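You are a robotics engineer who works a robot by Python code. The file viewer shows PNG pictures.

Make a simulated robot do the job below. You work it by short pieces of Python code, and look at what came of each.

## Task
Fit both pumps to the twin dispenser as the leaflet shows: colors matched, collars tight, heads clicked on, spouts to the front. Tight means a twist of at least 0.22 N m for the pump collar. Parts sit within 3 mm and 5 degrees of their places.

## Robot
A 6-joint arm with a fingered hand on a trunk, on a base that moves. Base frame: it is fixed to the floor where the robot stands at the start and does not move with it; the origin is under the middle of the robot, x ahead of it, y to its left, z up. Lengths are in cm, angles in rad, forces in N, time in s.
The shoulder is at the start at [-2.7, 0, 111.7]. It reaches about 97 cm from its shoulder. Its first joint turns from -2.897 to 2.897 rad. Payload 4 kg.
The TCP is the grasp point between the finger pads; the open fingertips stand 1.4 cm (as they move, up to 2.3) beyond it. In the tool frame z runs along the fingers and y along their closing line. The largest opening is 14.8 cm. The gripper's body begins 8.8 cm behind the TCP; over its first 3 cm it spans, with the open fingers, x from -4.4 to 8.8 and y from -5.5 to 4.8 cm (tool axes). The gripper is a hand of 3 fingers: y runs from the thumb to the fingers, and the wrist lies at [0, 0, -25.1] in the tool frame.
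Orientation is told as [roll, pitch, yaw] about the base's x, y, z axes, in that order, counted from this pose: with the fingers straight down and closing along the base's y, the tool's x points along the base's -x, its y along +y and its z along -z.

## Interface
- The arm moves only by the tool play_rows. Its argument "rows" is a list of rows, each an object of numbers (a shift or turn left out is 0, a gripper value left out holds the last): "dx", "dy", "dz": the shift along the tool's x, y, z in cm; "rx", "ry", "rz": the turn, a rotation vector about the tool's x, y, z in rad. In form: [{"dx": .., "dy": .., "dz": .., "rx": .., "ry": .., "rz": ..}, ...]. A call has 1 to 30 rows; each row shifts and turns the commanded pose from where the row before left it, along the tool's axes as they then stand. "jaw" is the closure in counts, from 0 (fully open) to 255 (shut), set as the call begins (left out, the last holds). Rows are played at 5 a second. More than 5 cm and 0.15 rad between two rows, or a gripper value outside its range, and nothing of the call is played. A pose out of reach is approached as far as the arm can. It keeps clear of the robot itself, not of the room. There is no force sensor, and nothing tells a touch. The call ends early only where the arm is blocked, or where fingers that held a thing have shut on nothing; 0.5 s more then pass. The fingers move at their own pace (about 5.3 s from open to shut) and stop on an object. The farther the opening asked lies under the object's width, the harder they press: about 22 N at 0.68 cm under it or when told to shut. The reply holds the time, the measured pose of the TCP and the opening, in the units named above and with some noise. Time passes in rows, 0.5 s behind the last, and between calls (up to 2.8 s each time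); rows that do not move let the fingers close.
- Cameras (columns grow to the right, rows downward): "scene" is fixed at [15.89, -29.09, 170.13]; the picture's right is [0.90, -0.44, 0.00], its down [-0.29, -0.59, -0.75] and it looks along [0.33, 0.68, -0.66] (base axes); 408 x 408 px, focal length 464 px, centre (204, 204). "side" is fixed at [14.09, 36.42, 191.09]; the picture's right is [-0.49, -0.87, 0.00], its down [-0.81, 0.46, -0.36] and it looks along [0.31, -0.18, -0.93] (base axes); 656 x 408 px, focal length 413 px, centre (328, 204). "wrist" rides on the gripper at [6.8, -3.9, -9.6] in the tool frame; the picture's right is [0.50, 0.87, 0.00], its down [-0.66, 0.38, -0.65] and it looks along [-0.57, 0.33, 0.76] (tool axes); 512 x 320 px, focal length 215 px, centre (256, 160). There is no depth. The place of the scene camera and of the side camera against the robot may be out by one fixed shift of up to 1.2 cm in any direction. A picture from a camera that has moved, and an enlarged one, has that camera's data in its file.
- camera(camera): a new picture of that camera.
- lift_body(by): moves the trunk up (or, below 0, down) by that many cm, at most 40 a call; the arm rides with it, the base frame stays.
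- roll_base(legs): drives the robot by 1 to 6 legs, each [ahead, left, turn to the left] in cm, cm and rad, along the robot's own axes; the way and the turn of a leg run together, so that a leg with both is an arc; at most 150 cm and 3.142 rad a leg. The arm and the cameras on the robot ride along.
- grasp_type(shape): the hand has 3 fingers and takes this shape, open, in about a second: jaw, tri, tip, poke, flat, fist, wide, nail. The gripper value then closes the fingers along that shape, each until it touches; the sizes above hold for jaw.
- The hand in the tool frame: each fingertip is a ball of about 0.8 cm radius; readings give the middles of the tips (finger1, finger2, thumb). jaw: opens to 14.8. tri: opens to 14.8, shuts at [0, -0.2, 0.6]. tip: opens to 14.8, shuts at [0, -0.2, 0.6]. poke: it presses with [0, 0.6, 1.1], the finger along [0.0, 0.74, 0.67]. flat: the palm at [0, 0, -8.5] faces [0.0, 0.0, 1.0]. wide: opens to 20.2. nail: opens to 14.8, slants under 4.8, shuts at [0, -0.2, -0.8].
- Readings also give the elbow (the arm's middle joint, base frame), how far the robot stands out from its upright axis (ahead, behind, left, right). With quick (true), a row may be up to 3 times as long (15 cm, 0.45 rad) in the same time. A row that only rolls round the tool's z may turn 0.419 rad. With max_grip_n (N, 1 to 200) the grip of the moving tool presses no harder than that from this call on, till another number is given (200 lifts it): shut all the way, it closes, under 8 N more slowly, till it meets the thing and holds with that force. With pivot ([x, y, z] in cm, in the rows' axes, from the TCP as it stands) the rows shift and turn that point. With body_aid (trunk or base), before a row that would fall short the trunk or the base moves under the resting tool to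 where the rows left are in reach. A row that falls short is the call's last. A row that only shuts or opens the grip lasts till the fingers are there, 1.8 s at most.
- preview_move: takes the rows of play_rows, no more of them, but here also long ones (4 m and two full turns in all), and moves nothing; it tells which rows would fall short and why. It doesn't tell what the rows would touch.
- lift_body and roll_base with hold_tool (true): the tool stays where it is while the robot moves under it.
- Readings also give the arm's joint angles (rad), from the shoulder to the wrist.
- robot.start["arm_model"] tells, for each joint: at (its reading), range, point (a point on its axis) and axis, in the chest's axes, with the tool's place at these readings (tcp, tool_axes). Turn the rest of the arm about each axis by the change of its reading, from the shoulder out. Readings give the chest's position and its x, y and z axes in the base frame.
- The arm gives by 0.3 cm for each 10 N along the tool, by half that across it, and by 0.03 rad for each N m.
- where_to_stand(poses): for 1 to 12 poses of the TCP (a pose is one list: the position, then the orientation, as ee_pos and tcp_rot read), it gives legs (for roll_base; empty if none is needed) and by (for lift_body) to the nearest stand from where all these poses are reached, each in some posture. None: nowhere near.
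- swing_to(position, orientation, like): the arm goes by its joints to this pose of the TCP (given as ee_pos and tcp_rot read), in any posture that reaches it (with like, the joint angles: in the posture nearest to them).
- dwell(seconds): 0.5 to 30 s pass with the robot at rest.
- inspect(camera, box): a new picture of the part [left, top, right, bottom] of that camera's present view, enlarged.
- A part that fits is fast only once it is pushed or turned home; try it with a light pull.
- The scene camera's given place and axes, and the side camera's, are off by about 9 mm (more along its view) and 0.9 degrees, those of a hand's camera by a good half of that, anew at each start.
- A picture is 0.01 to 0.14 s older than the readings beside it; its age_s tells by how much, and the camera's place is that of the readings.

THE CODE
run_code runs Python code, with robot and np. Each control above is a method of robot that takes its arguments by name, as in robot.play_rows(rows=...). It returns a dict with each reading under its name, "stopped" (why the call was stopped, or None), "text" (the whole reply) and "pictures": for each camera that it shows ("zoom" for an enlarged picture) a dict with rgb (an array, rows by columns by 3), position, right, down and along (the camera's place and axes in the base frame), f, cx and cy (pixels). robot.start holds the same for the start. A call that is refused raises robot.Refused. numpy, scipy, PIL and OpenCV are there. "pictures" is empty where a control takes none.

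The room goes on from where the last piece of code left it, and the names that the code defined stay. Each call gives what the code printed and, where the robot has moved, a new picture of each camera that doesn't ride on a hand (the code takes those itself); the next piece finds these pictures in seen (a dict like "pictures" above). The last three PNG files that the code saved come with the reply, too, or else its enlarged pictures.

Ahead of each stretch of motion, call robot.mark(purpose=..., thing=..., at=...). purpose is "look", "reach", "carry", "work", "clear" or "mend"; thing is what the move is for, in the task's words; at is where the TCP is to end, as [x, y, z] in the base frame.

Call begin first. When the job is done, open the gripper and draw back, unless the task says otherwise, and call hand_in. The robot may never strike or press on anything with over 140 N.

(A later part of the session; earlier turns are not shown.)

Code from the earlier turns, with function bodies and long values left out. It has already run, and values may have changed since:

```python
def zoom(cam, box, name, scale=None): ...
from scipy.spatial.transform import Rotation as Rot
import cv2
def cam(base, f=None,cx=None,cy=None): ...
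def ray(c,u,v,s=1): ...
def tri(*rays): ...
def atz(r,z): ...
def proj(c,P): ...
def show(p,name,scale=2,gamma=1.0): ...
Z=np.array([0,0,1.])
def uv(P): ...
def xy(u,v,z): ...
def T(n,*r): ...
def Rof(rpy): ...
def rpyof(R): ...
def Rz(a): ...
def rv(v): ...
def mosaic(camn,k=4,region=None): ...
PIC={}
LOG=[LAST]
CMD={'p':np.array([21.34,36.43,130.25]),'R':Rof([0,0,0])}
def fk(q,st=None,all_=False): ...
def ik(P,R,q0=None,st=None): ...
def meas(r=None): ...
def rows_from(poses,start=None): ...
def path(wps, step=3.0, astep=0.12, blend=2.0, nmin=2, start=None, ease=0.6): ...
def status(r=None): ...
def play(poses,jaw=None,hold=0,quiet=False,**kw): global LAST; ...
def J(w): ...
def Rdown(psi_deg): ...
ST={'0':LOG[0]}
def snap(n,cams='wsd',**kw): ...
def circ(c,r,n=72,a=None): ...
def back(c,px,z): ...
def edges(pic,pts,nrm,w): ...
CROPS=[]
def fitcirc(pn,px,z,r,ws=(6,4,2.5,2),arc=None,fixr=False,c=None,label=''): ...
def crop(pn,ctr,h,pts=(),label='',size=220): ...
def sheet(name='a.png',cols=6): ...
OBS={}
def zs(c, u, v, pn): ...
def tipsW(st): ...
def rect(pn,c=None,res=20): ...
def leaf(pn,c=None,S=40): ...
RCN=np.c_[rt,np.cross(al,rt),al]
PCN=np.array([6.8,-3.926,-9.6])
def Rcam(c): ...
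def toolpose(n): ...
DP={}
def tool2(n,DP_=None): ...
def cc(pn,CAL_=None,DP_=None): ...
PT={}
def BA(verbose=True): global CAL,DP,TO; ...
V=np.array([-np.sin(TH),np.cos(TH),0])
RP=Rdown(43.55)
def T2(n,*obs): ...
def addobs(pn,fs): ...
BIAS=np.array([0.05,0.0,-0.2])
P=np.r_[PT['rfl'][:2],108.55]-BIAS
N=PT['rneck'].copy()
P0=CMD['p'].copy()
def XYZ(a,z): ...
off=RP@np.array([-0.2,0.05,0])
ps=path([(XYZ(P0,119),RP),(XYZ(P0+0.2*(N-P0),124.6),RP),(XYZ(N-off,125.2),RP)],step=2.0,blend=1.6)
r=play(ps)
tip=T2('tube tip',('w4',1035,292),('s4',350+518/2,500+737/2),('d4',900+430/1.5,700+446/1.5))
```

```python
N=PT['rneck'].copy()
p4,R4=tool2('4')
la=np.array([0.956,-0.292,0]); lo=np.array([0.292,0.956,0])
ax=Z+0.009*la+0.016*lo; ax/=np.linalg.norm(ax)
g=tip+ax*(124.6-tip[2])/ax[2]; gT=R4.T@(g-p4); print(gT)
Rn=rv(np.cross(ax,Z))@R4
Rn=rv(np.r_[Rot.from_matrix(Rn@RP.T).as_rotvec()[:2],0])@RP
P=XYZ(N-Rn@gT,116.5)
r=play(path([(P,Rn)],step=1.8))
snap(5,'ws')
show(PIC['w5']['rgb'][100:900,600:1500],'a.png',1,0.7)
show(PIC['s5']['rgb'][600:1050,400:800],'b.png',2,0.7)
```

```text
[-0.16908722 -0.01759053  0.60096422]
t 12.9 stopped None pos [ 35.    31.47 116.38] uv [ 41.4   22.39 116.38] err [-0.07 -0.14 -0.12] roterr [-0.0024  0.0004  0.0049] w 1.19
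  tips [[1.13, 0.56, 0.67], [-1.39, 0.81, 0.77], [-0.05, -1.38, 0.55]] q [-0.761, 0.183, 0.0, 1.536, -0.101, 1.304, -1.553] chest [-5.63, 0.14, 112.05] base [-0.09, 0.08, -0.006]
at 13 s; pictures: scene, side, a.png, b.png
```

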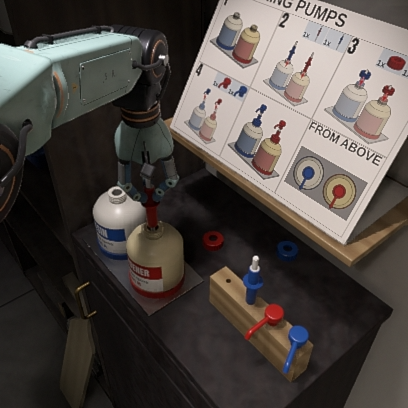

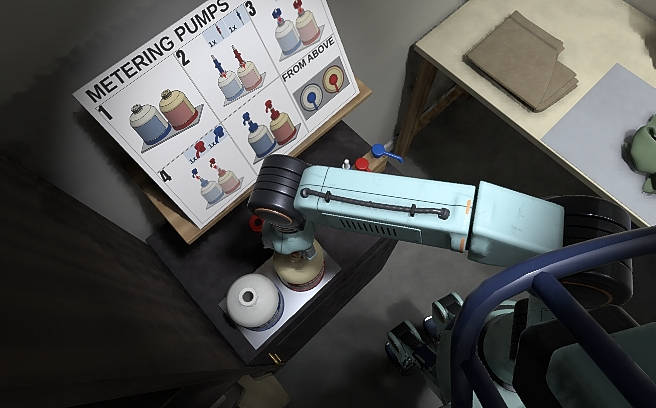

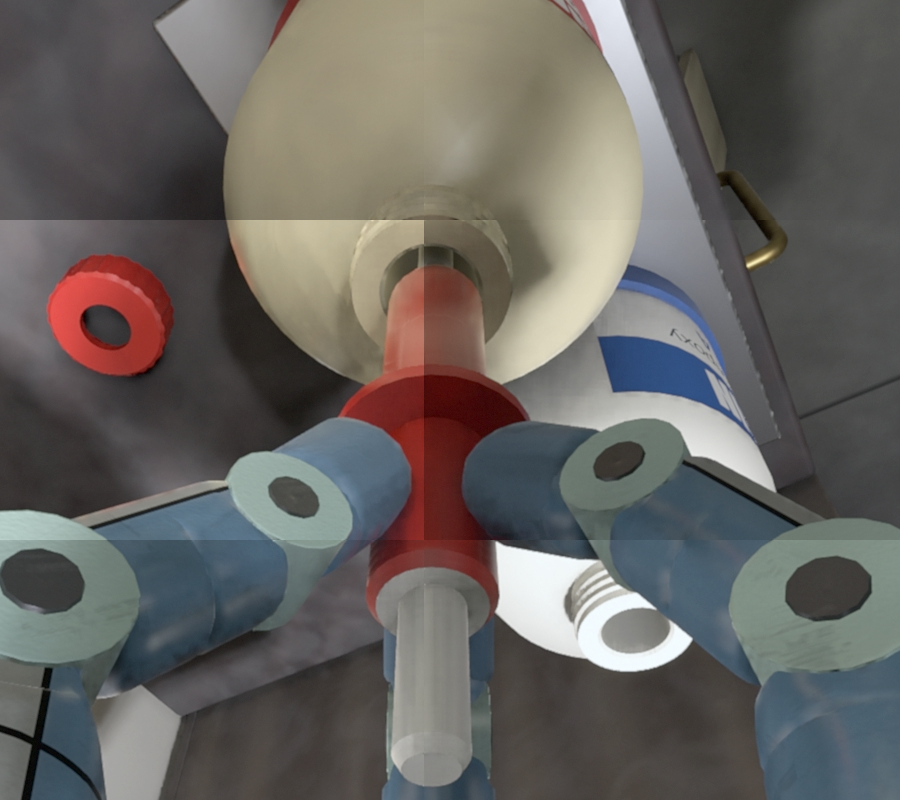

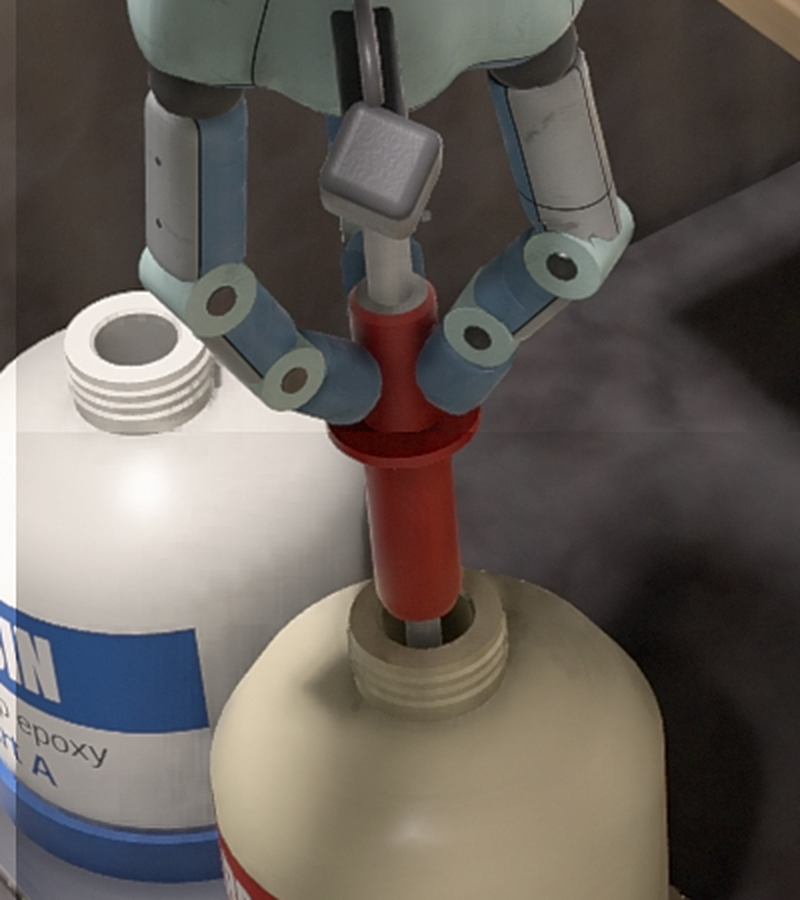

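```python
P=CMD['p']+0.1*la+0.1*lo
r=play(path([(XYZ(P,115.9),Rn),(XYZ(P,110.0),Rn)],step=1.0,blend=0.3))
snap(6,'ws')
show(PIC['w6']['rgb'][100:900,600:1500],'a.png',1,0.7)
show(PIC['s6']['rgb'][650:1050,400:800],'b.png',2,0.7)
```

```text
t 15.0 stopped None pos [ 34.99  31.54 110.13] uv [ 41.41  22.46 110.13] err [-0.2  -0.13  0.13] roterr [-0.0024  0.0004  0.0049] w 1.23
  tips [[1.17, 0.61, 0.57], [-1.32, 0.73, 0.56], [-0.05, -1.38, 0.55]] q [-0.747, 0.225, 0.0, 1.66, -0.105, 1.136, -1.552] chest [-5.63, 0.14, 112.05] base [-0.09, 0.08, -0.006]
at 15 s; pictures: scene, side, a.png, b.png
```

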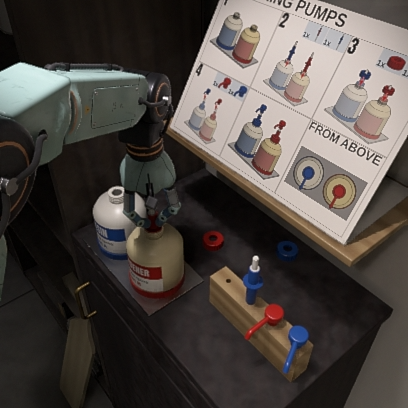

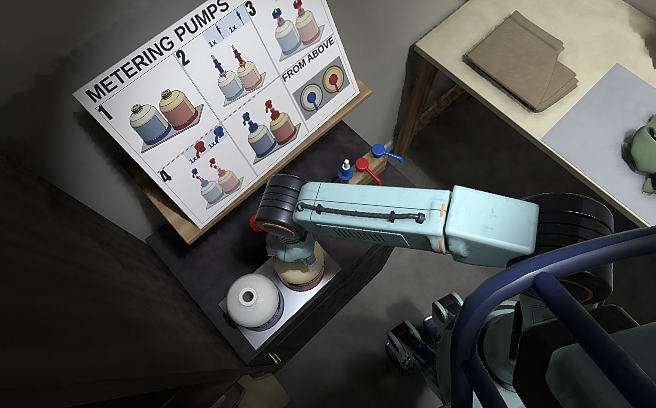

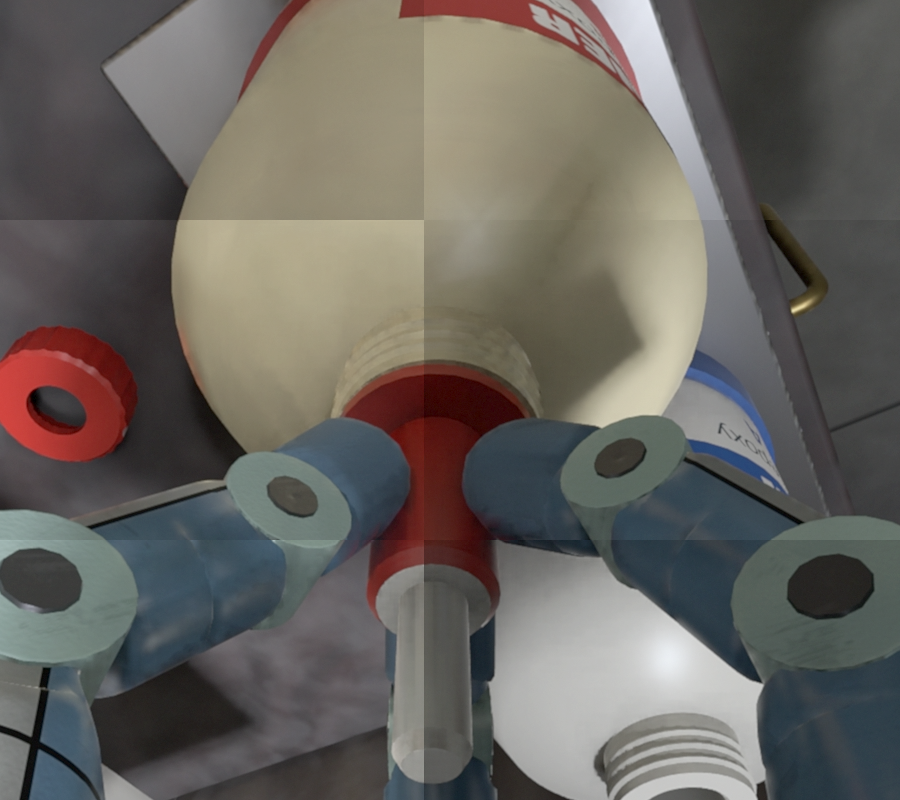

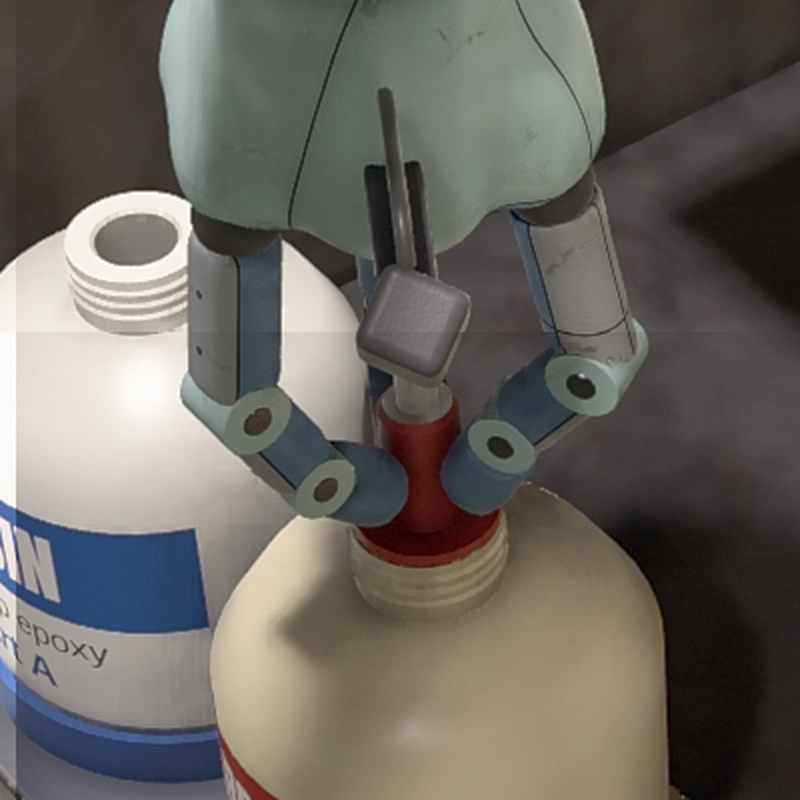

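```python
for L in LOG[1:]:
    qc,_=ik(*L['cmd'],q0=L['joint angles']); qm,_=ik(*meas(L),q0=L['joint angles']); print(qc.round(3),(qm-qc).round(4),(np.array(L['joint angles'])-qc).round(4))
robot.mark(purpose='clear',thing='red pump',at=XYZ(CMD['p'],116.5).round(1).tolist())
r=play([],jaw=J(3.6),hold=1)
B=PT['bfl'].copy()
robot.mark(purpose='reach',thing='blue pump',at=XYZ(B,108.6).round(1).tolist())
P0=CMD['p'].copy()
ps=path([(XYZ(P0,117.3),RP),(XYZ(B,116),RP),(XYZ(B+[0.12,0.04,0],110.5),RP)],step=2.4,blend=1.6)
r=play(ps)
snap(7,'ws')
addobs('w7',['bfl']); CROPS.clear()
print(tool2('7')[0],B,back(cc('w7'),OBS[('w7','bfl')][0],B[2]))
show(PIC['w7']['rgb'][100:900,600:1500],'a.png',0.7,0.7)
show(PIC['s7']['rgb'][700:1300,450:1250],'b.png',1.3,0.7)
```

```text
[-0.703  0.083  0.     1.503 -0.091  1.449 -1.281] [-0.0004  0.0072  0.     -0.0048 -0.0017 -0.0008 -0.0003] [-0.0005  0.0083  0.     -0.0061 -0.0025 -0.0037  0.0049]
[-0.413  0.238  0.     1.505 -0.059  1.271 -1.904] [ 0.0003  0.0041  0.      0.0009  0.0006 -0.0037  0.0069] [-0.0012  0.0064  0.     -0.0017  0.001  -0.0037  0.0074]
[-0.407  0.27   0.     1.596 -0.061  1.147 -1.902] [ 0.0025 -0.0062  0.      0.0142  0.004  -0.009  -0.0056] [-0.0029  0.0007  0.      0.006   0.002  -0.0056  0.0004]
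[-0.407  0.27   0.     1.596 -0.061  1.147 -1.902] [ 0.0026 -0.0059  0.      0.014   0.004  -0.0092 -0.0057] [-0.0029  0.0007  0.      0.006   0.002  -0.0066  0.0004]
[-0.777  0.191  0.     1.272 -0.099  1.578 -1.56 ] [ 0.003   0.0022  0.     -0.0053  0.0013  0.0008 -0.0051] [-0.0005  0.0061  0.     -0.0075  0.0005  0.0016 -0.0018]
[-0.758  0.182  0.     1.534 -0.098  1.306 -1.554] [ 0.0007 -0.0021  0.      0.0063 -0.0015 -0.0023 -0.0048] [-0.0028  0.0011  0.      0.0018 -0.0026 -0.0022  0.0006]
[-0.744  0.224  0.     1.664 -0.103  1.133 -1.55 ] [-0.0019 -0.0058  0.      0.0049 -0.0017  0.0031 -0.0024] [-0.0032  0.0005  0.     -0.0038 -0.002   0.0026 -0.002 ]
t 16.2 stopped None pos [ 35.    31.54 110.11] uv [ 41.42  22.46 110.11] err [-0.19 -0.13  0.11] roterr [-0.0024  0.0004  0.0049] w 3.69
  tips [[2.15, 1.29, 0.67], [-2.25, 1.24, 0.6], [-0.09, -2.63, 0.55]] q [-0.747, 0.225, 0.0, 1.66, -0.105, 1.136, -1.55] chest [-5.63, 0.14, 112.05] base [-0.09, 0.08, -0.006]
t 19.8 stopped None pos [ 46.42  13.39 110.65] uv [ 48.27   2.14 110.65] err [-0.02  0.09  0.15] roterr [ 0.0056 -0.0015  0.0039] w 3.68
  tips [[2.15, 1.29, 0.67], [-2.25, 1.24, 0.6], [-0.09, -2.63, 0.55]] q [-0.286, 0.241, 0.0, 1.578, -0.038, 1.185, -2.037] chest [-5.63, 0.14, 112.05] base [-0.09, 0.08, -0.006]
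w7 bfl [-1.2  3.6] 1.782 0.77
[ 46.38374173  13.44502887 110.65265702] [ 46.32203059  13.25867442 106.2255224 ] [[ 46.36356095  13.3249485  106.2255224 ]]
at 20 s; pictures: scene, side, a.png, b.png
```

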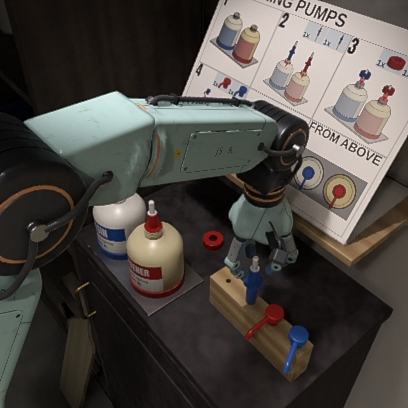

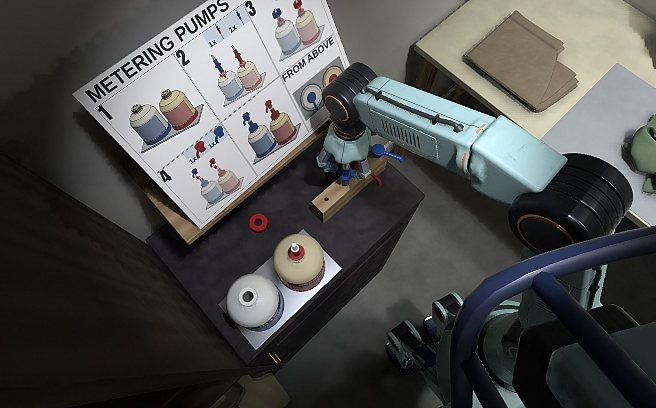

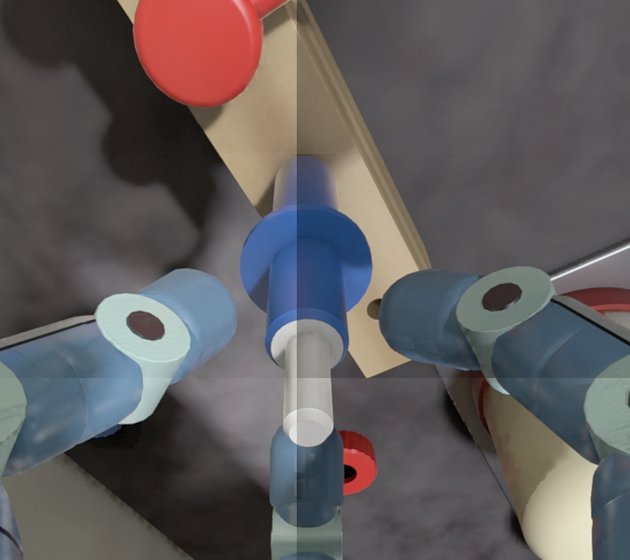

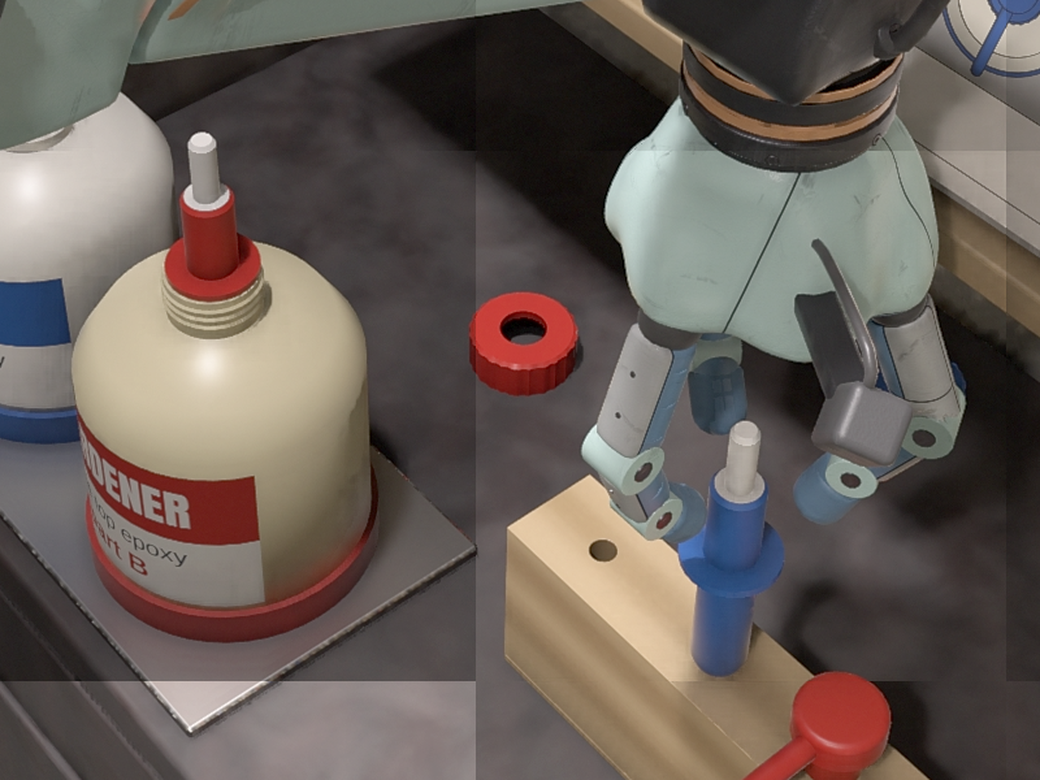

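```python
OBS.pop(('w7','bfl'))
P=CMD['p']+np.array([-0.05,-0.15,-2.1])
r=play(path([(P,RP)],step=2.0),jaw=J(2.8))
r=play([],jaw=255,hold=1,max_grip_n=15)
snap(8,'w')
show(PIC['w8']['rgb'][100:900,600:1500],'a.png',0.7,0.7)
```

```text
t 20.9 stopped None pos [ 46.32  13.28 108.3 ] uv [ 48.14   2.06 108.3 ] err [-0.07  0.13 -0.1 ] roterr [ 0.0056 -0.0015  0.0039] w 2.7
  tips [[1.77, 1.09, 0.58], [-1.74, 1.1, 0.6], [0.0, -2.22, 0.61]] q [-0.281, 0.258, 0.0, 1.616, -0.038, 1.129, -2.04] chest [-5.63, 0.14, 112.05] base [-0.09, 0.08, -0.006]
t 22.1 stopped None pos [ 46.31  13.29 108.3 ] uv [ 48.13   2.07 108.3 ] err [-0.08  0.14 -0.1 ] roterr [ 0.0056 -0.0015  0.0039] w 1.61
  tips [[1.21, 0.69, 0.48], [-1.41, 0.73, 0.52], [-0.05, -1.42, 0.5]] q [-0.281, 0.258, 0.0, 1.616, -0.038, 1.129, -2.04] chest [-5.63, 0.14, 112.05] base [-0.09, 0.08, -0.006]
at 22 s; pictures: scene, side, a.png
```

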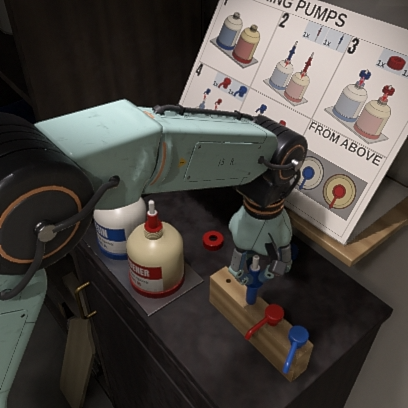

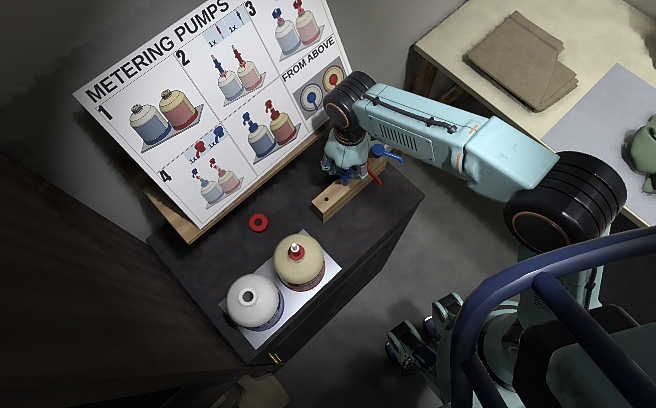

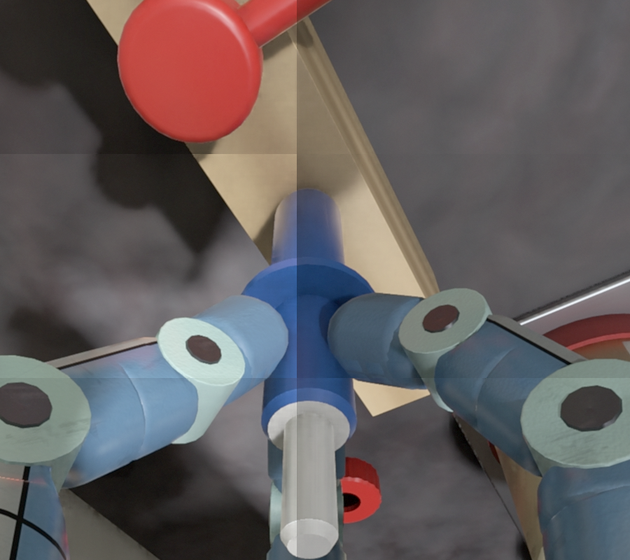

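```python
N=PT['bneck'].copy(); P0=CMD['p'].copy()
robot.mark(purpose='carry',thing='blue pump',at=[round(N[0],1),round(N[1],1),109.8])
off=RP@np.array([-0.08,0.0,0])
ps=path([(XYZ(P0+[0,0.08,0],118.5),RP),(xy(46.5,9,127),RP),(xy(44.3,22.6,129.6),RP),(XYZ(N-off-1.0*V,127),RP),(XYZ(N-off,124.0),RP)],step=2.6,blend=2.0)
print(len(ps)); r=play(ps)
snap(9)
show(PIC['w9']['rgb'][100:950,600:1500],'a.png',1,0.7)
show(PIC['s9']['rgb'][400:850,250:650],'b.png',2,0.7)
show(PIC['d9']['rgb'][800:1400,600:1300],'c.png',1.5,0.7)
```

```text
22
t 27.0 stopped None pos [ 31.97  44.16 123.98] uv [ 41.43  35.44 123.98] err [-0.15 -0.17 -0.02] roterr [-0.0008 -0.0035  0.0029] w 1.61
  tips [[1.21, 0.69, 0.48], [-1.29, 0.91, 0.47], [-0.05, -1.42, 0.5]] q [-0.99, 0.445, 0.0, 0.951, -0.12, 1.665, -1.36] chest [-5.63, 0.13, 112.05] base [-0.09, 0.08, -0.006]
at 27 s; pictures: scene, side, a.png, b.png, c.png
```

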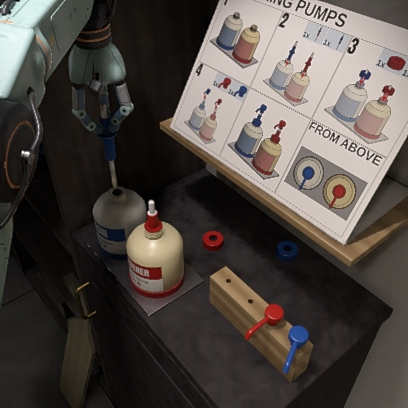

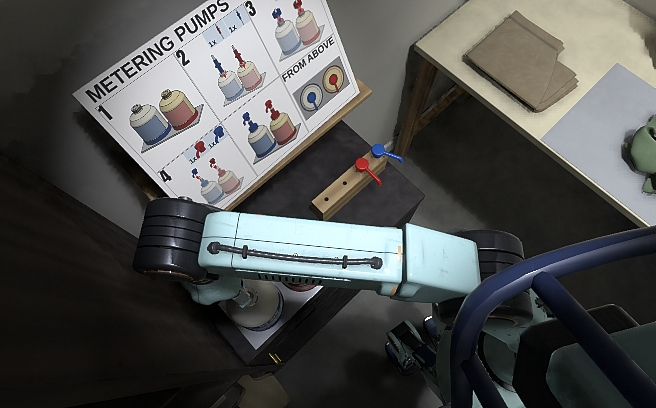

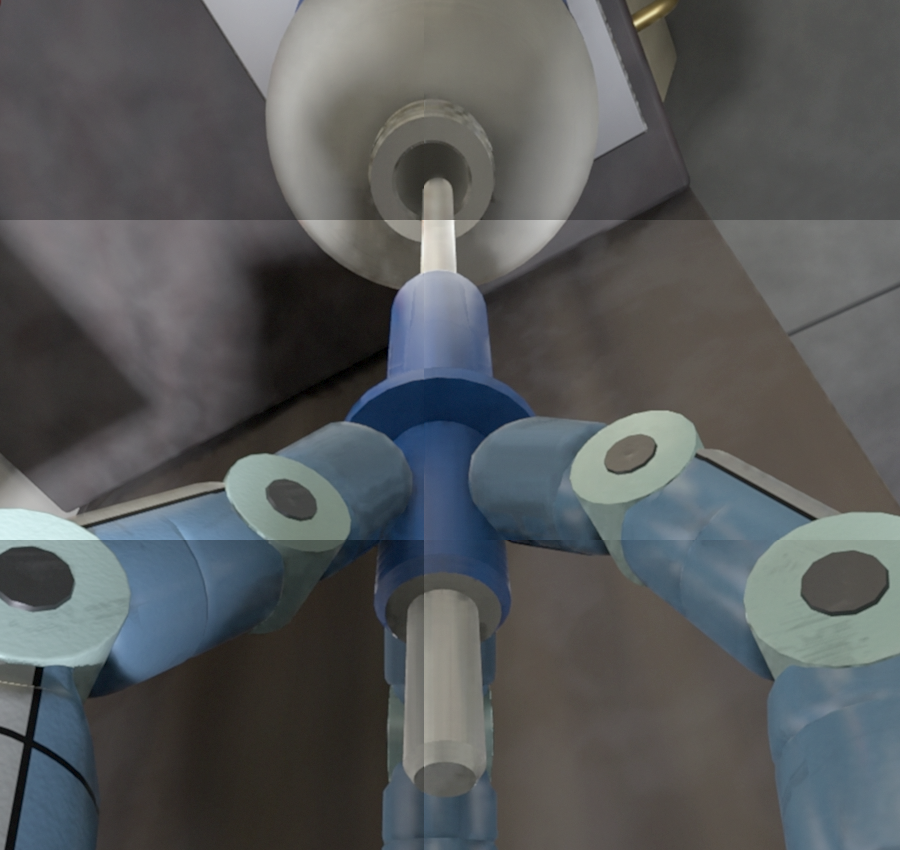

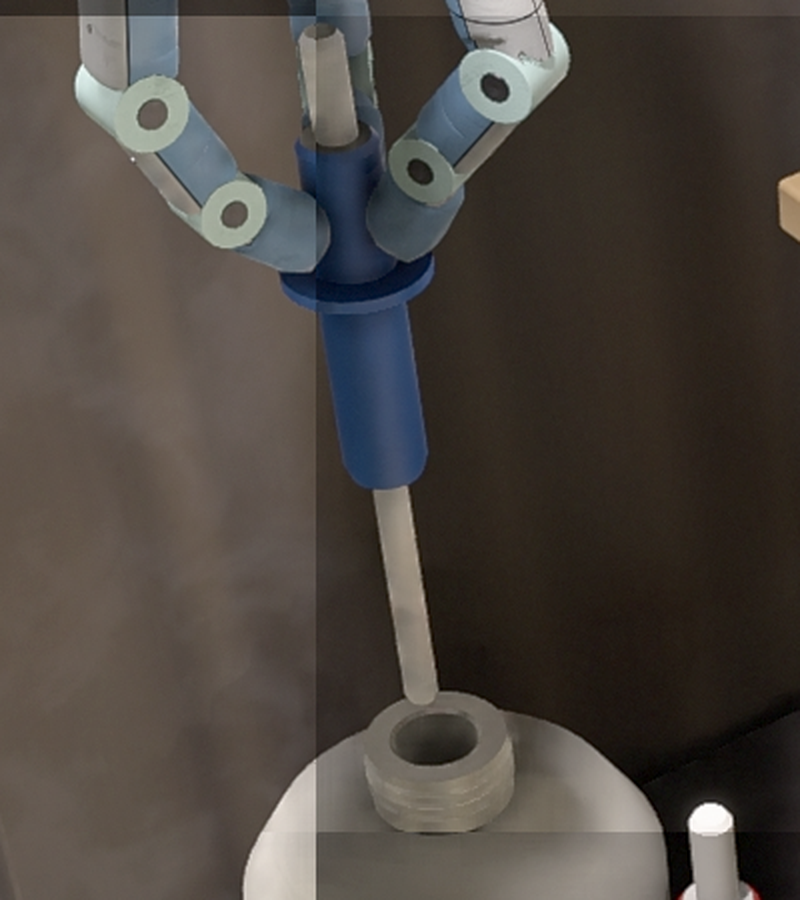

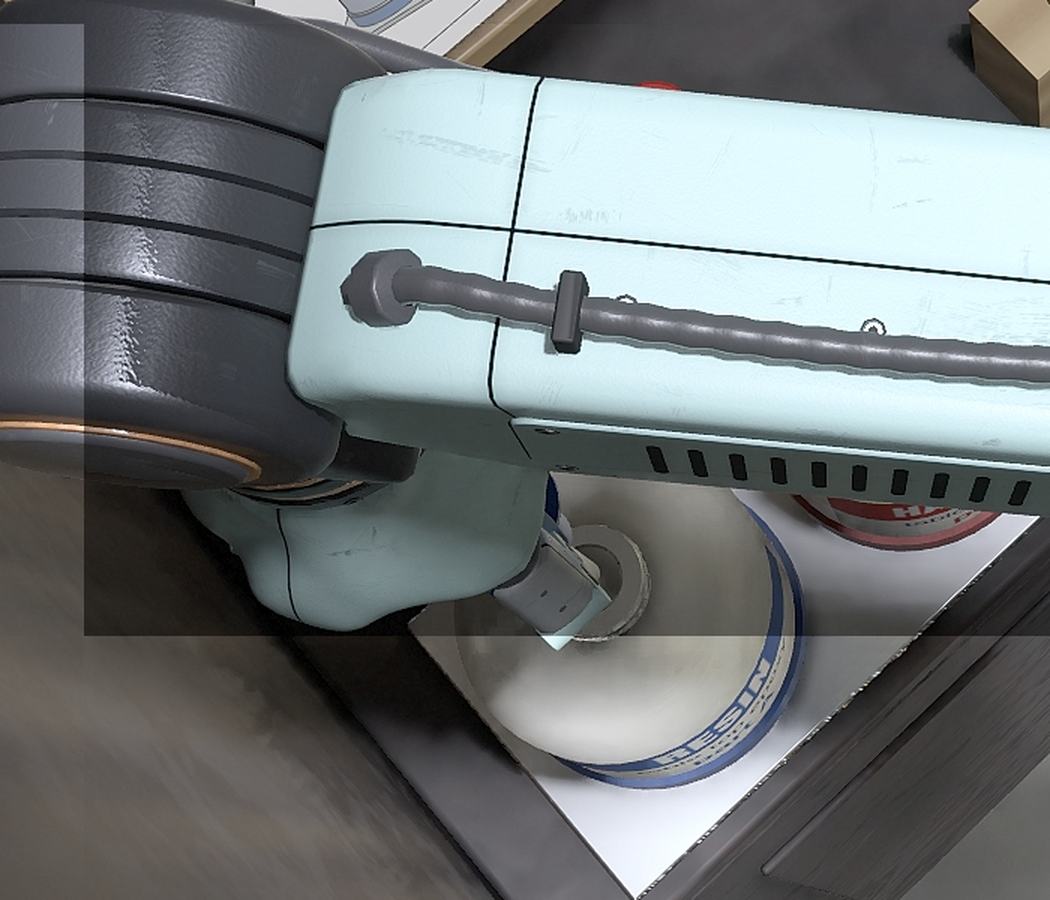

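```python
addobs('w9',['bneck']); CROPS.clear()
OBS[('w9','plFL')]=(np.array([1247.,231.5]),None); print(proj(cc('w9'),PT['plFL']))
BA(False); print(DP['9'],PT['bneck'],tool2('9')[0])
tip=T2('tube tip',('w9',1038,291),('s9',250+421/2,400+692/2))
zt=tool2('9')[0][2]+3.8
print('stem top',atz(ray(cc('w9'),1045,879),zt),atz(ray(cc('s9'),250+321/2,400+31/2),zt), 'before',atz(ray(cc('w8'),600+309/.7,100+545/.7),112.1))
T2('top',('w9',1045,879),('s9',250+321/2,400+31/2))
print('wall',uv(back(cc('w9'),[[1288,286],[680,613]],92.7)))
```

```text
w9 bneck [ 0.5 -2.6] 1.123 0.42
[1248.31619198  233.60027375]
[0.02217937 0.02625287 0.00720086 0.00083902 0.00094726 0.00019492] [ 32.16673988  44.36967985 107.49173029] [ 32.0326015   44.18285487 124.04801472]
tube tip [ 31.93  44.04 109.41] uv [ 41.36  35.33 109.41] [0.02, 0.02]
stem top [ 32.09  44.48 127.85] [ 32.09  44.49 127.85] before [ 46.51  13.72 112.1 ]
top [ 32.08  44.43 127.88] uv [ 41.6   35.68 127.88] [0.0, 0.0]
wall [[33.93 45.83 92.7 ]
 [72.55 46.2  92.7 ]]
at 27 s; pictures: none, as the robot has not moved
```

```python
N=PT['bneck'].copy()
p4,R4=tool2('9')
ax=np.array([0.008,0.017,1]); ax/=np.linalg.norm(ax)
g=tip+ax*(123.5-tip[2])/ax[2]; gT=R4.T@(g-p4); print(gT)
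Rn=rv(np.cross(ax,Z))@R4
Rn=rv(np.r_[Rot.from_matrix(Rn@RP.T).as_rotvec()[:2],0])@RP
P=XYZ(N-Rn@gT,116.3)+np.array([0.05,0.05,0])
r=play(path([(P,Rn)],step=1.8))
snap(10,'ws')
show(PIC['w10']['rgb'][200:700,800:1300],'a.png',1.6,0.7)
show(PIC['s10']['rgb'][600:850,330:580],'b.png',3,0.7)
```

```text
[-0.07289139  0.06350287  0.5481084 ]
t 28.6 stopped None pos [ 32.2   44.54 116.24] uv [ 41.74  35.76 116.24] err [-0.    0.23 -0.06] roterr [-0.0002  0.0023  0.003 ] w 1.62
  tips [[1.28, 0.72, 0.5], [-1.29, 0.91, 0.47], [-0.05, -1.42, 0.5]] q [-0.969, 0.421, 0.0, 1.211, -0.115, 1.414, -1.353] chest [-5.63, 0.13, 112.05] base [-0.09, 0.08, -0.006]
at 29 s; pictures: scene, side, a.png, b.png
```

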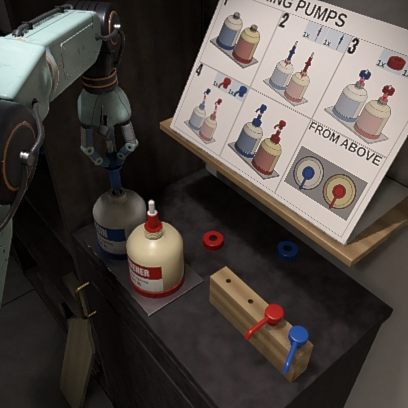

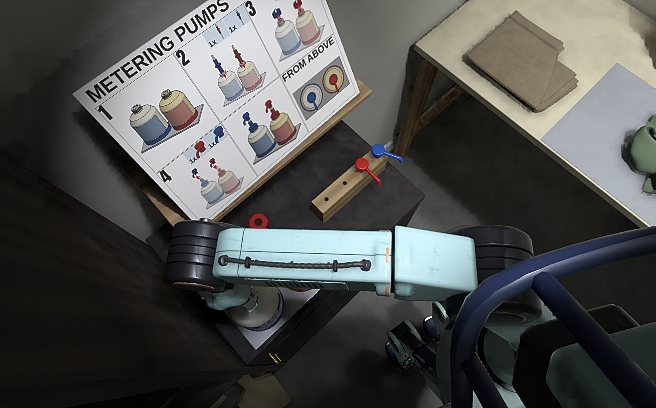

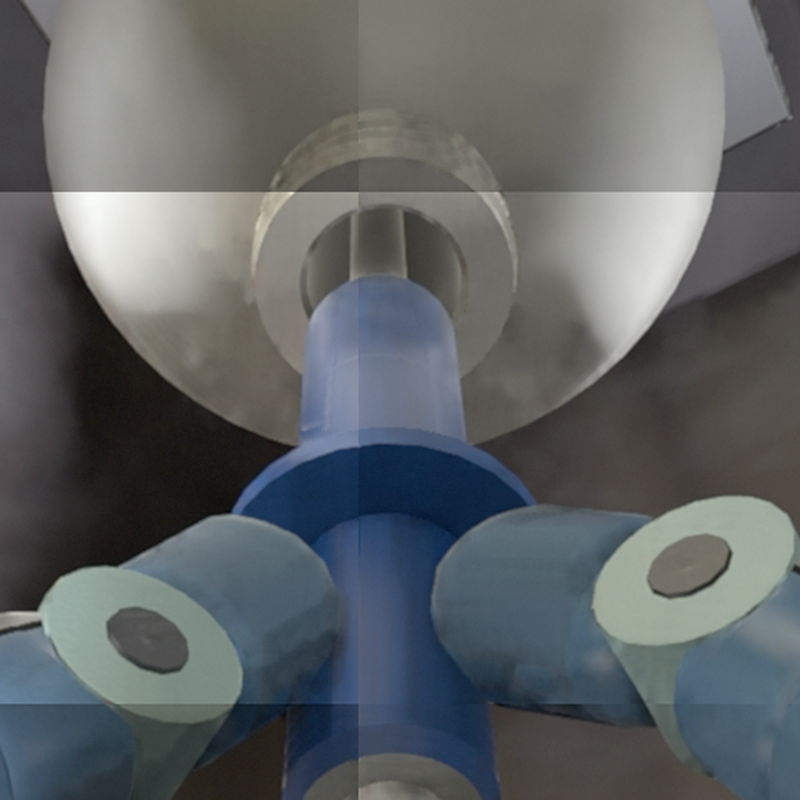

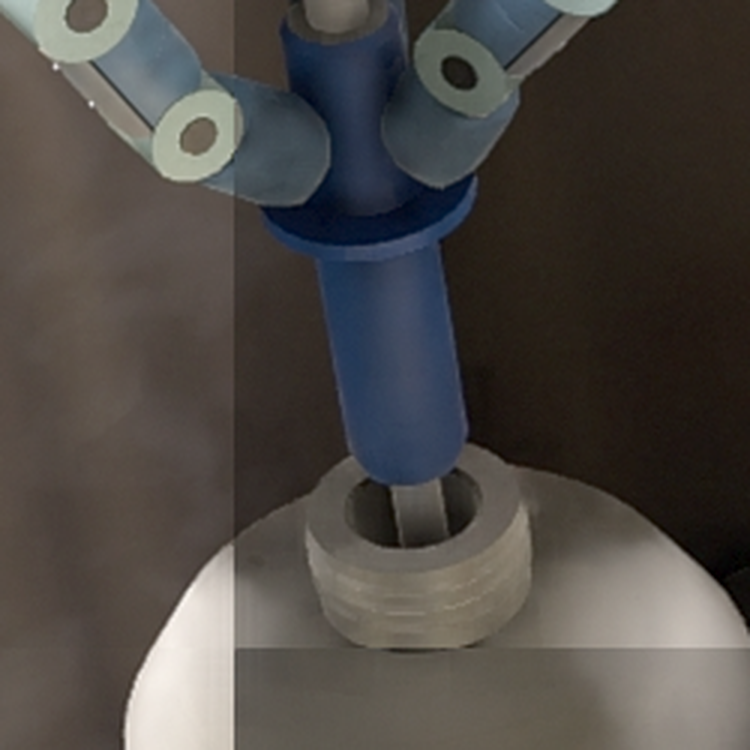

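```python
P=CMD['p']-0.03*la-0.2*lo
r=play(path([(XYZ(P,115.7),Rn),(XYZ(P,109.72),Rn)],step=1.0,blend=0.3))
snap(11,'ws')
show(PIC['w11']['rgb'][200:950,700:1400],'a.png',1,0.7)
show(PIC['s11']['rgb'][600:880,330:610],'b.png',3,0.7)
```

```text
t 30.7 stopped None pos [ 32.16  44.12 109.93] uv [ 41.6   35.36 109.93] err [ 0.05 -0.01  0.21] roterr [-0.0016  0.0037  0.003 ] w 1.6
  tips [[1.17, 0.69, 0.44], [-1.29, 0.91, 0.47], [-0.05, -1.42, 0.5]] q [-0.956, 0.435, 0.0, 1.374, -0.12, 1.237, -1.344] chest [-5.62, 0.13, 112.05] base [-0.09, 0.08, -0.006]
at 31 s; pictures: scene, side, a.png, b.png
```

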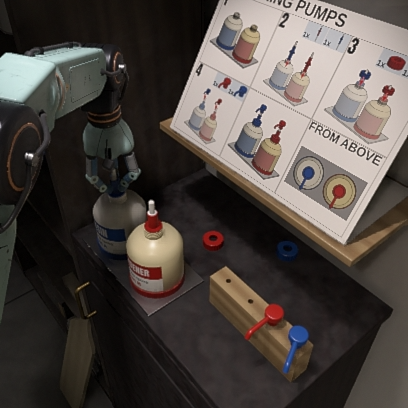

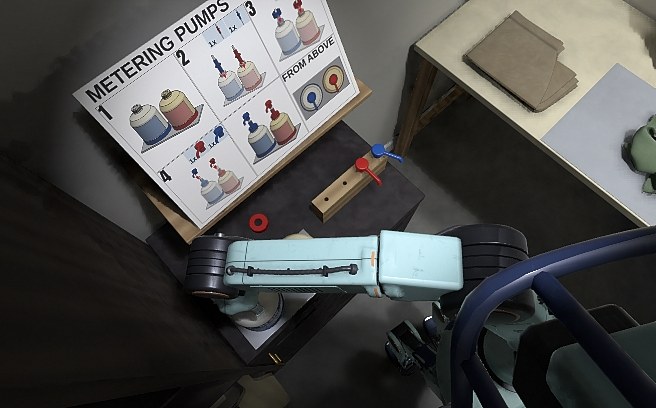

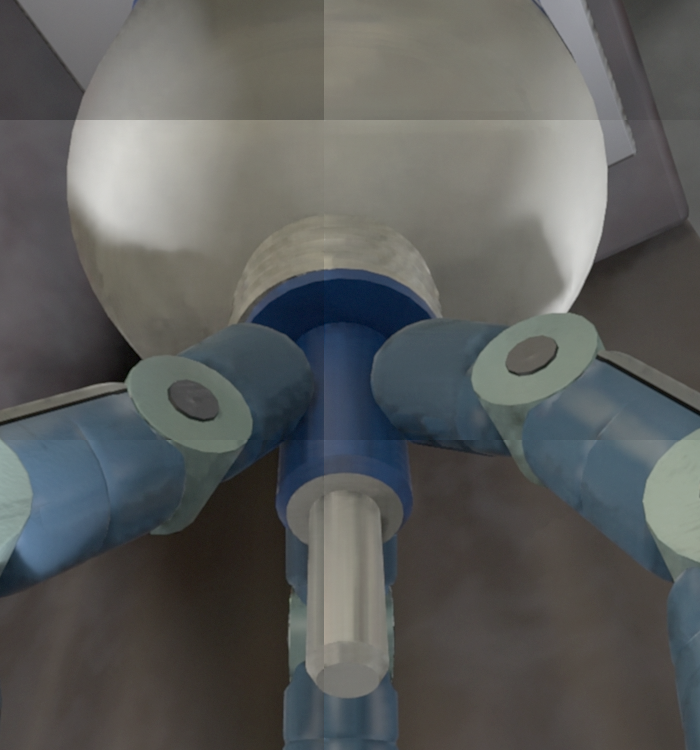

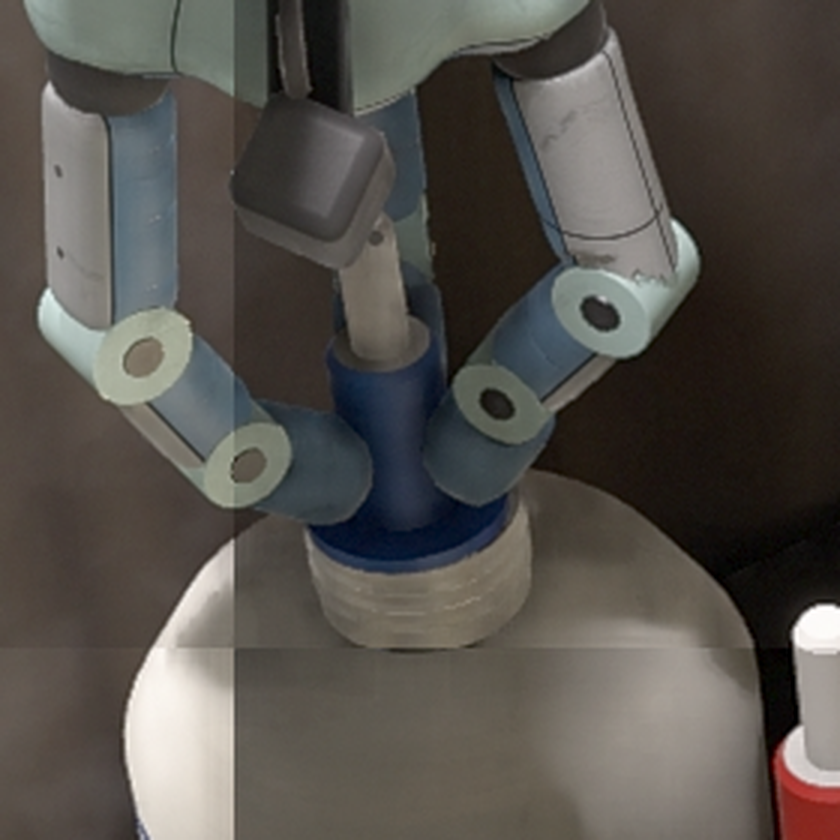

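```python
def boxpts(c,A,h,n=5):
    g=np.linspace(-1,1,n); P=np.array([[a,b,d] for a in g for b in g for d in g if (abs(a)==1)+(abs(b)==1)+(abs(d)==1)>=2]); return c+(P*h)@A.T
def ring(c,a,r,n=24):
    a=a/np.linalg.norm(a); e=np.cross(a,[0.3,0.5,0.81]); e/=np.linalg.norm(e); f=np.cross(a,e); t=np.linspace(0,2*np.pi,n,endpoint=False)
    return c+r*(np.outer(np.cos(t),e)+np.outer(np.sin(t),f))
FD=[np.array([0.866,0.5,0]),np.array([-0.866,0.5,0]),np.array([0,-1.,0])]
def body(P,R,w,q=None):
    r=w/2+0.8; out={}
    rm=np.interp(r,[1.4,2.9,5,8.2],[4.3,5.1,5.7,5.7]); rd=np.interp(r,[1.4,2.9,5,8.2],[2.55,3.85,5.6,7.6]); zd=np.interp(r,[1.4,2.9,5,8.2],[-0.5,-0.7,-0.9,-0.9])
    for i,d in enumerate(FD):
        K=[d*3.8+Z*-8.6,d*rm+Z*-3.6,d*rd+Z*zd,d*r+Z*0.6]; rr=[1.1,1.3,1.1,0.8]
        out['f%d'%i]=np.array([np.r_[P+R@(K[k]*(1-t)+K[k+1]*t),rr[k]*(1-t)+rr[k+1]*t] for k in range(3) for t in np.linspace(0,1,5)])
    pts=np.vstack([ring(Z*z,Z,rr) for z,rr in [(-8.5,4.8),(-9.7,4.8),(-11,4.7),(-12.3,4.2),(-13.6,3.6),(-15,3.1),(-17,3.1)]])
    z0=lambda a,rr=0: np.c_[a,np.full(len(a),rr)]
    out['palm']=z0(P+pts@R.T)
    out['cam']=z0(P+boxpts(PCN-RCN[:,2]*1.5,RCN,np.array([1.3,1.3,1.5]))@R.T)
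    if q is not None:
        p_,R_,pt,ax=fk(q,all_=True); wc=P-25.1*R[:,2]; a=ax[5]
        out['wrist']=z0(np.vstack([ring(wc+a*s,a,3.65,36) for s in (-3.7,-2,0,2,3.7)]+[boxpts(P-21*R[:,2],np.c_[a,np.cross(R[:,2],a),R[:,2]],np.array([2.9,2.9,4]),7)]))
        f=ax[4]; out['fore']=z0(boxpts(wc-f*17,np.c_[a,np.cross(f,a),f],np.array([3.0,3.8,15]),15))
    return out
ims=[]
for pn,box in [('s7',(650,400,1300,1200)),('d2',(1050,250,1700,1050))]:
    n=pn[1:]; p_,R_=tool2(n); b=body(p_,R_,ST[n]['gripper_width'],ST[n]['joint angles']); im=(255*(PIC[pn]['rgb']/255.)**.7).astype(np.uint8); c=cc(pn)
    for k,a in b.items():
        for s in a:
            q=proj(c,s[:3]); cv2.circle(im,(int(q[0]),int(q[1])),max(1,int(s[3]*c['f']/((s[:3]-c['position'])@c['along']))),(255,255,0) if s[3]==0 else (0,255,0),1)
    ims.append(im[box[1]:box[3],box[0]:box[2]])
show(np.hstack(ims),'a.png',1.2)
# collar and table heights
for pn in ['w1','w2','w5','s0']:
    c=cc(pn); C=PT['rcol']; q=proj(c,C); h=3.4*c['f']/((C-c['position'])@c['along'])
    crop(pn,q,h,np.vstack([proj(c,circ(C,2.35,30)),proj(c,circ(C-1.6*Z,2.35,30))]),'rcol',size=380)
sheet('b.png',4); print(PT['rcol'],PT['bcol'],PT['plFR'])
```

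```text
Traceback (most recent call last):
  File "code31", line 25, in <module>
    n=pn[1:]; p_,R_=tool2(n); b=body(p_,R_,ST[n]['gripper_width'],ST[n]['joint angles']); im=(255*(PIC[pn]['rgb']/255.)**.7).astype(np.uint8); c=cc(pn)
                                ~~~~^^^^^^^^^^^^^^^^^^^^^^^^^^^^^^^^^^^^^^^^^^^^^^^^^^^^
  File "code31", line 17, in body
    out['cam']=z0(P+boxpts(PCN-RCN[:,2]*1.5,RCN,np.array([1.3,1.3,1.5]))@R.T)
                    ~~~~~~^^^^^^^^^^^^^^^^^^^^^^^^^^^^^^^^^^^^^^^^^^^^^^
  File "code31", line 3, in boxpts
    g=np.linspace(-1,1,n); P=np.array([[a,b,d] for a in g for b in g for d in g if (abs(a)==1)+(abs(b)==1)+(abs(d)==1)>=2]); return c+(P*h)@A.T
                                                                                                                                       ~^~
ValueError: operands could not be broadcast together with shapes (0,) (3,)
at 31 s; pictures: none, as the robot has not moved
```

```python
_BP={}
def boxpts(c,A,h,n=5):
    if n not in _BP:
        g=np.linspace(-1,1,n); P=np.array([[a,b,d] for a in g for b in g for d in g]); _BP[n]=P[(np.abs(P)>0.999).sum(1)>=2]
    return c+(_BP[n]*h)@A.T
def overlay(pn,box):
    n=pn[1:]; p_,R_=tool2(n); b=body(p_,R_,ST[n]['gripper_width'],ST[n]['joint angles']); im=(255*(PIC[pn]['rgb']/255.)**.7).astype(np.uint8); c=cc(pn)
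    for k,a in b.items():
        for s in a:
            q=proj(c,s[:3]); cv2.circle(im,(int(q[0]),int(q[1])),max(1,int(s[3]*c['f']/((s[:3]-c['position'])@c['along']))),(255,255,0) if s[3]==0 else (0,255,0),1)
    return im[box[1]:box[3],box[0]:box[2]]
show(np.hstack([overlay('s7',(650,400,1300,1200)),overlay('d2',(1050,250,1700,1050))]),'a.png',1.2)
for pn in ['w1','w2','w5','s0']:
    c=cc(pn); C=PT['rcol']; q=proj(c,C); h=3.4*c['f']/((C-c['position'])@c['along'])
    crop(pn,q,h,np.vstack([proj(c,circ(C,2.35,30)),proj(c,circ(C-1.6*Z,2.35,30))]),'rcol',size=380)
sheet('b.png',4); print(PT['rcol'],PT['bcol'],PT['plFR'])
```

```text
[50.10977779 35.56949626 94.32370432] [63.48744402 25.78682216 94.32396823] [30.07439931 23.3939944  93.02142311]
at 31 s; pictures: a.png, b.png
```

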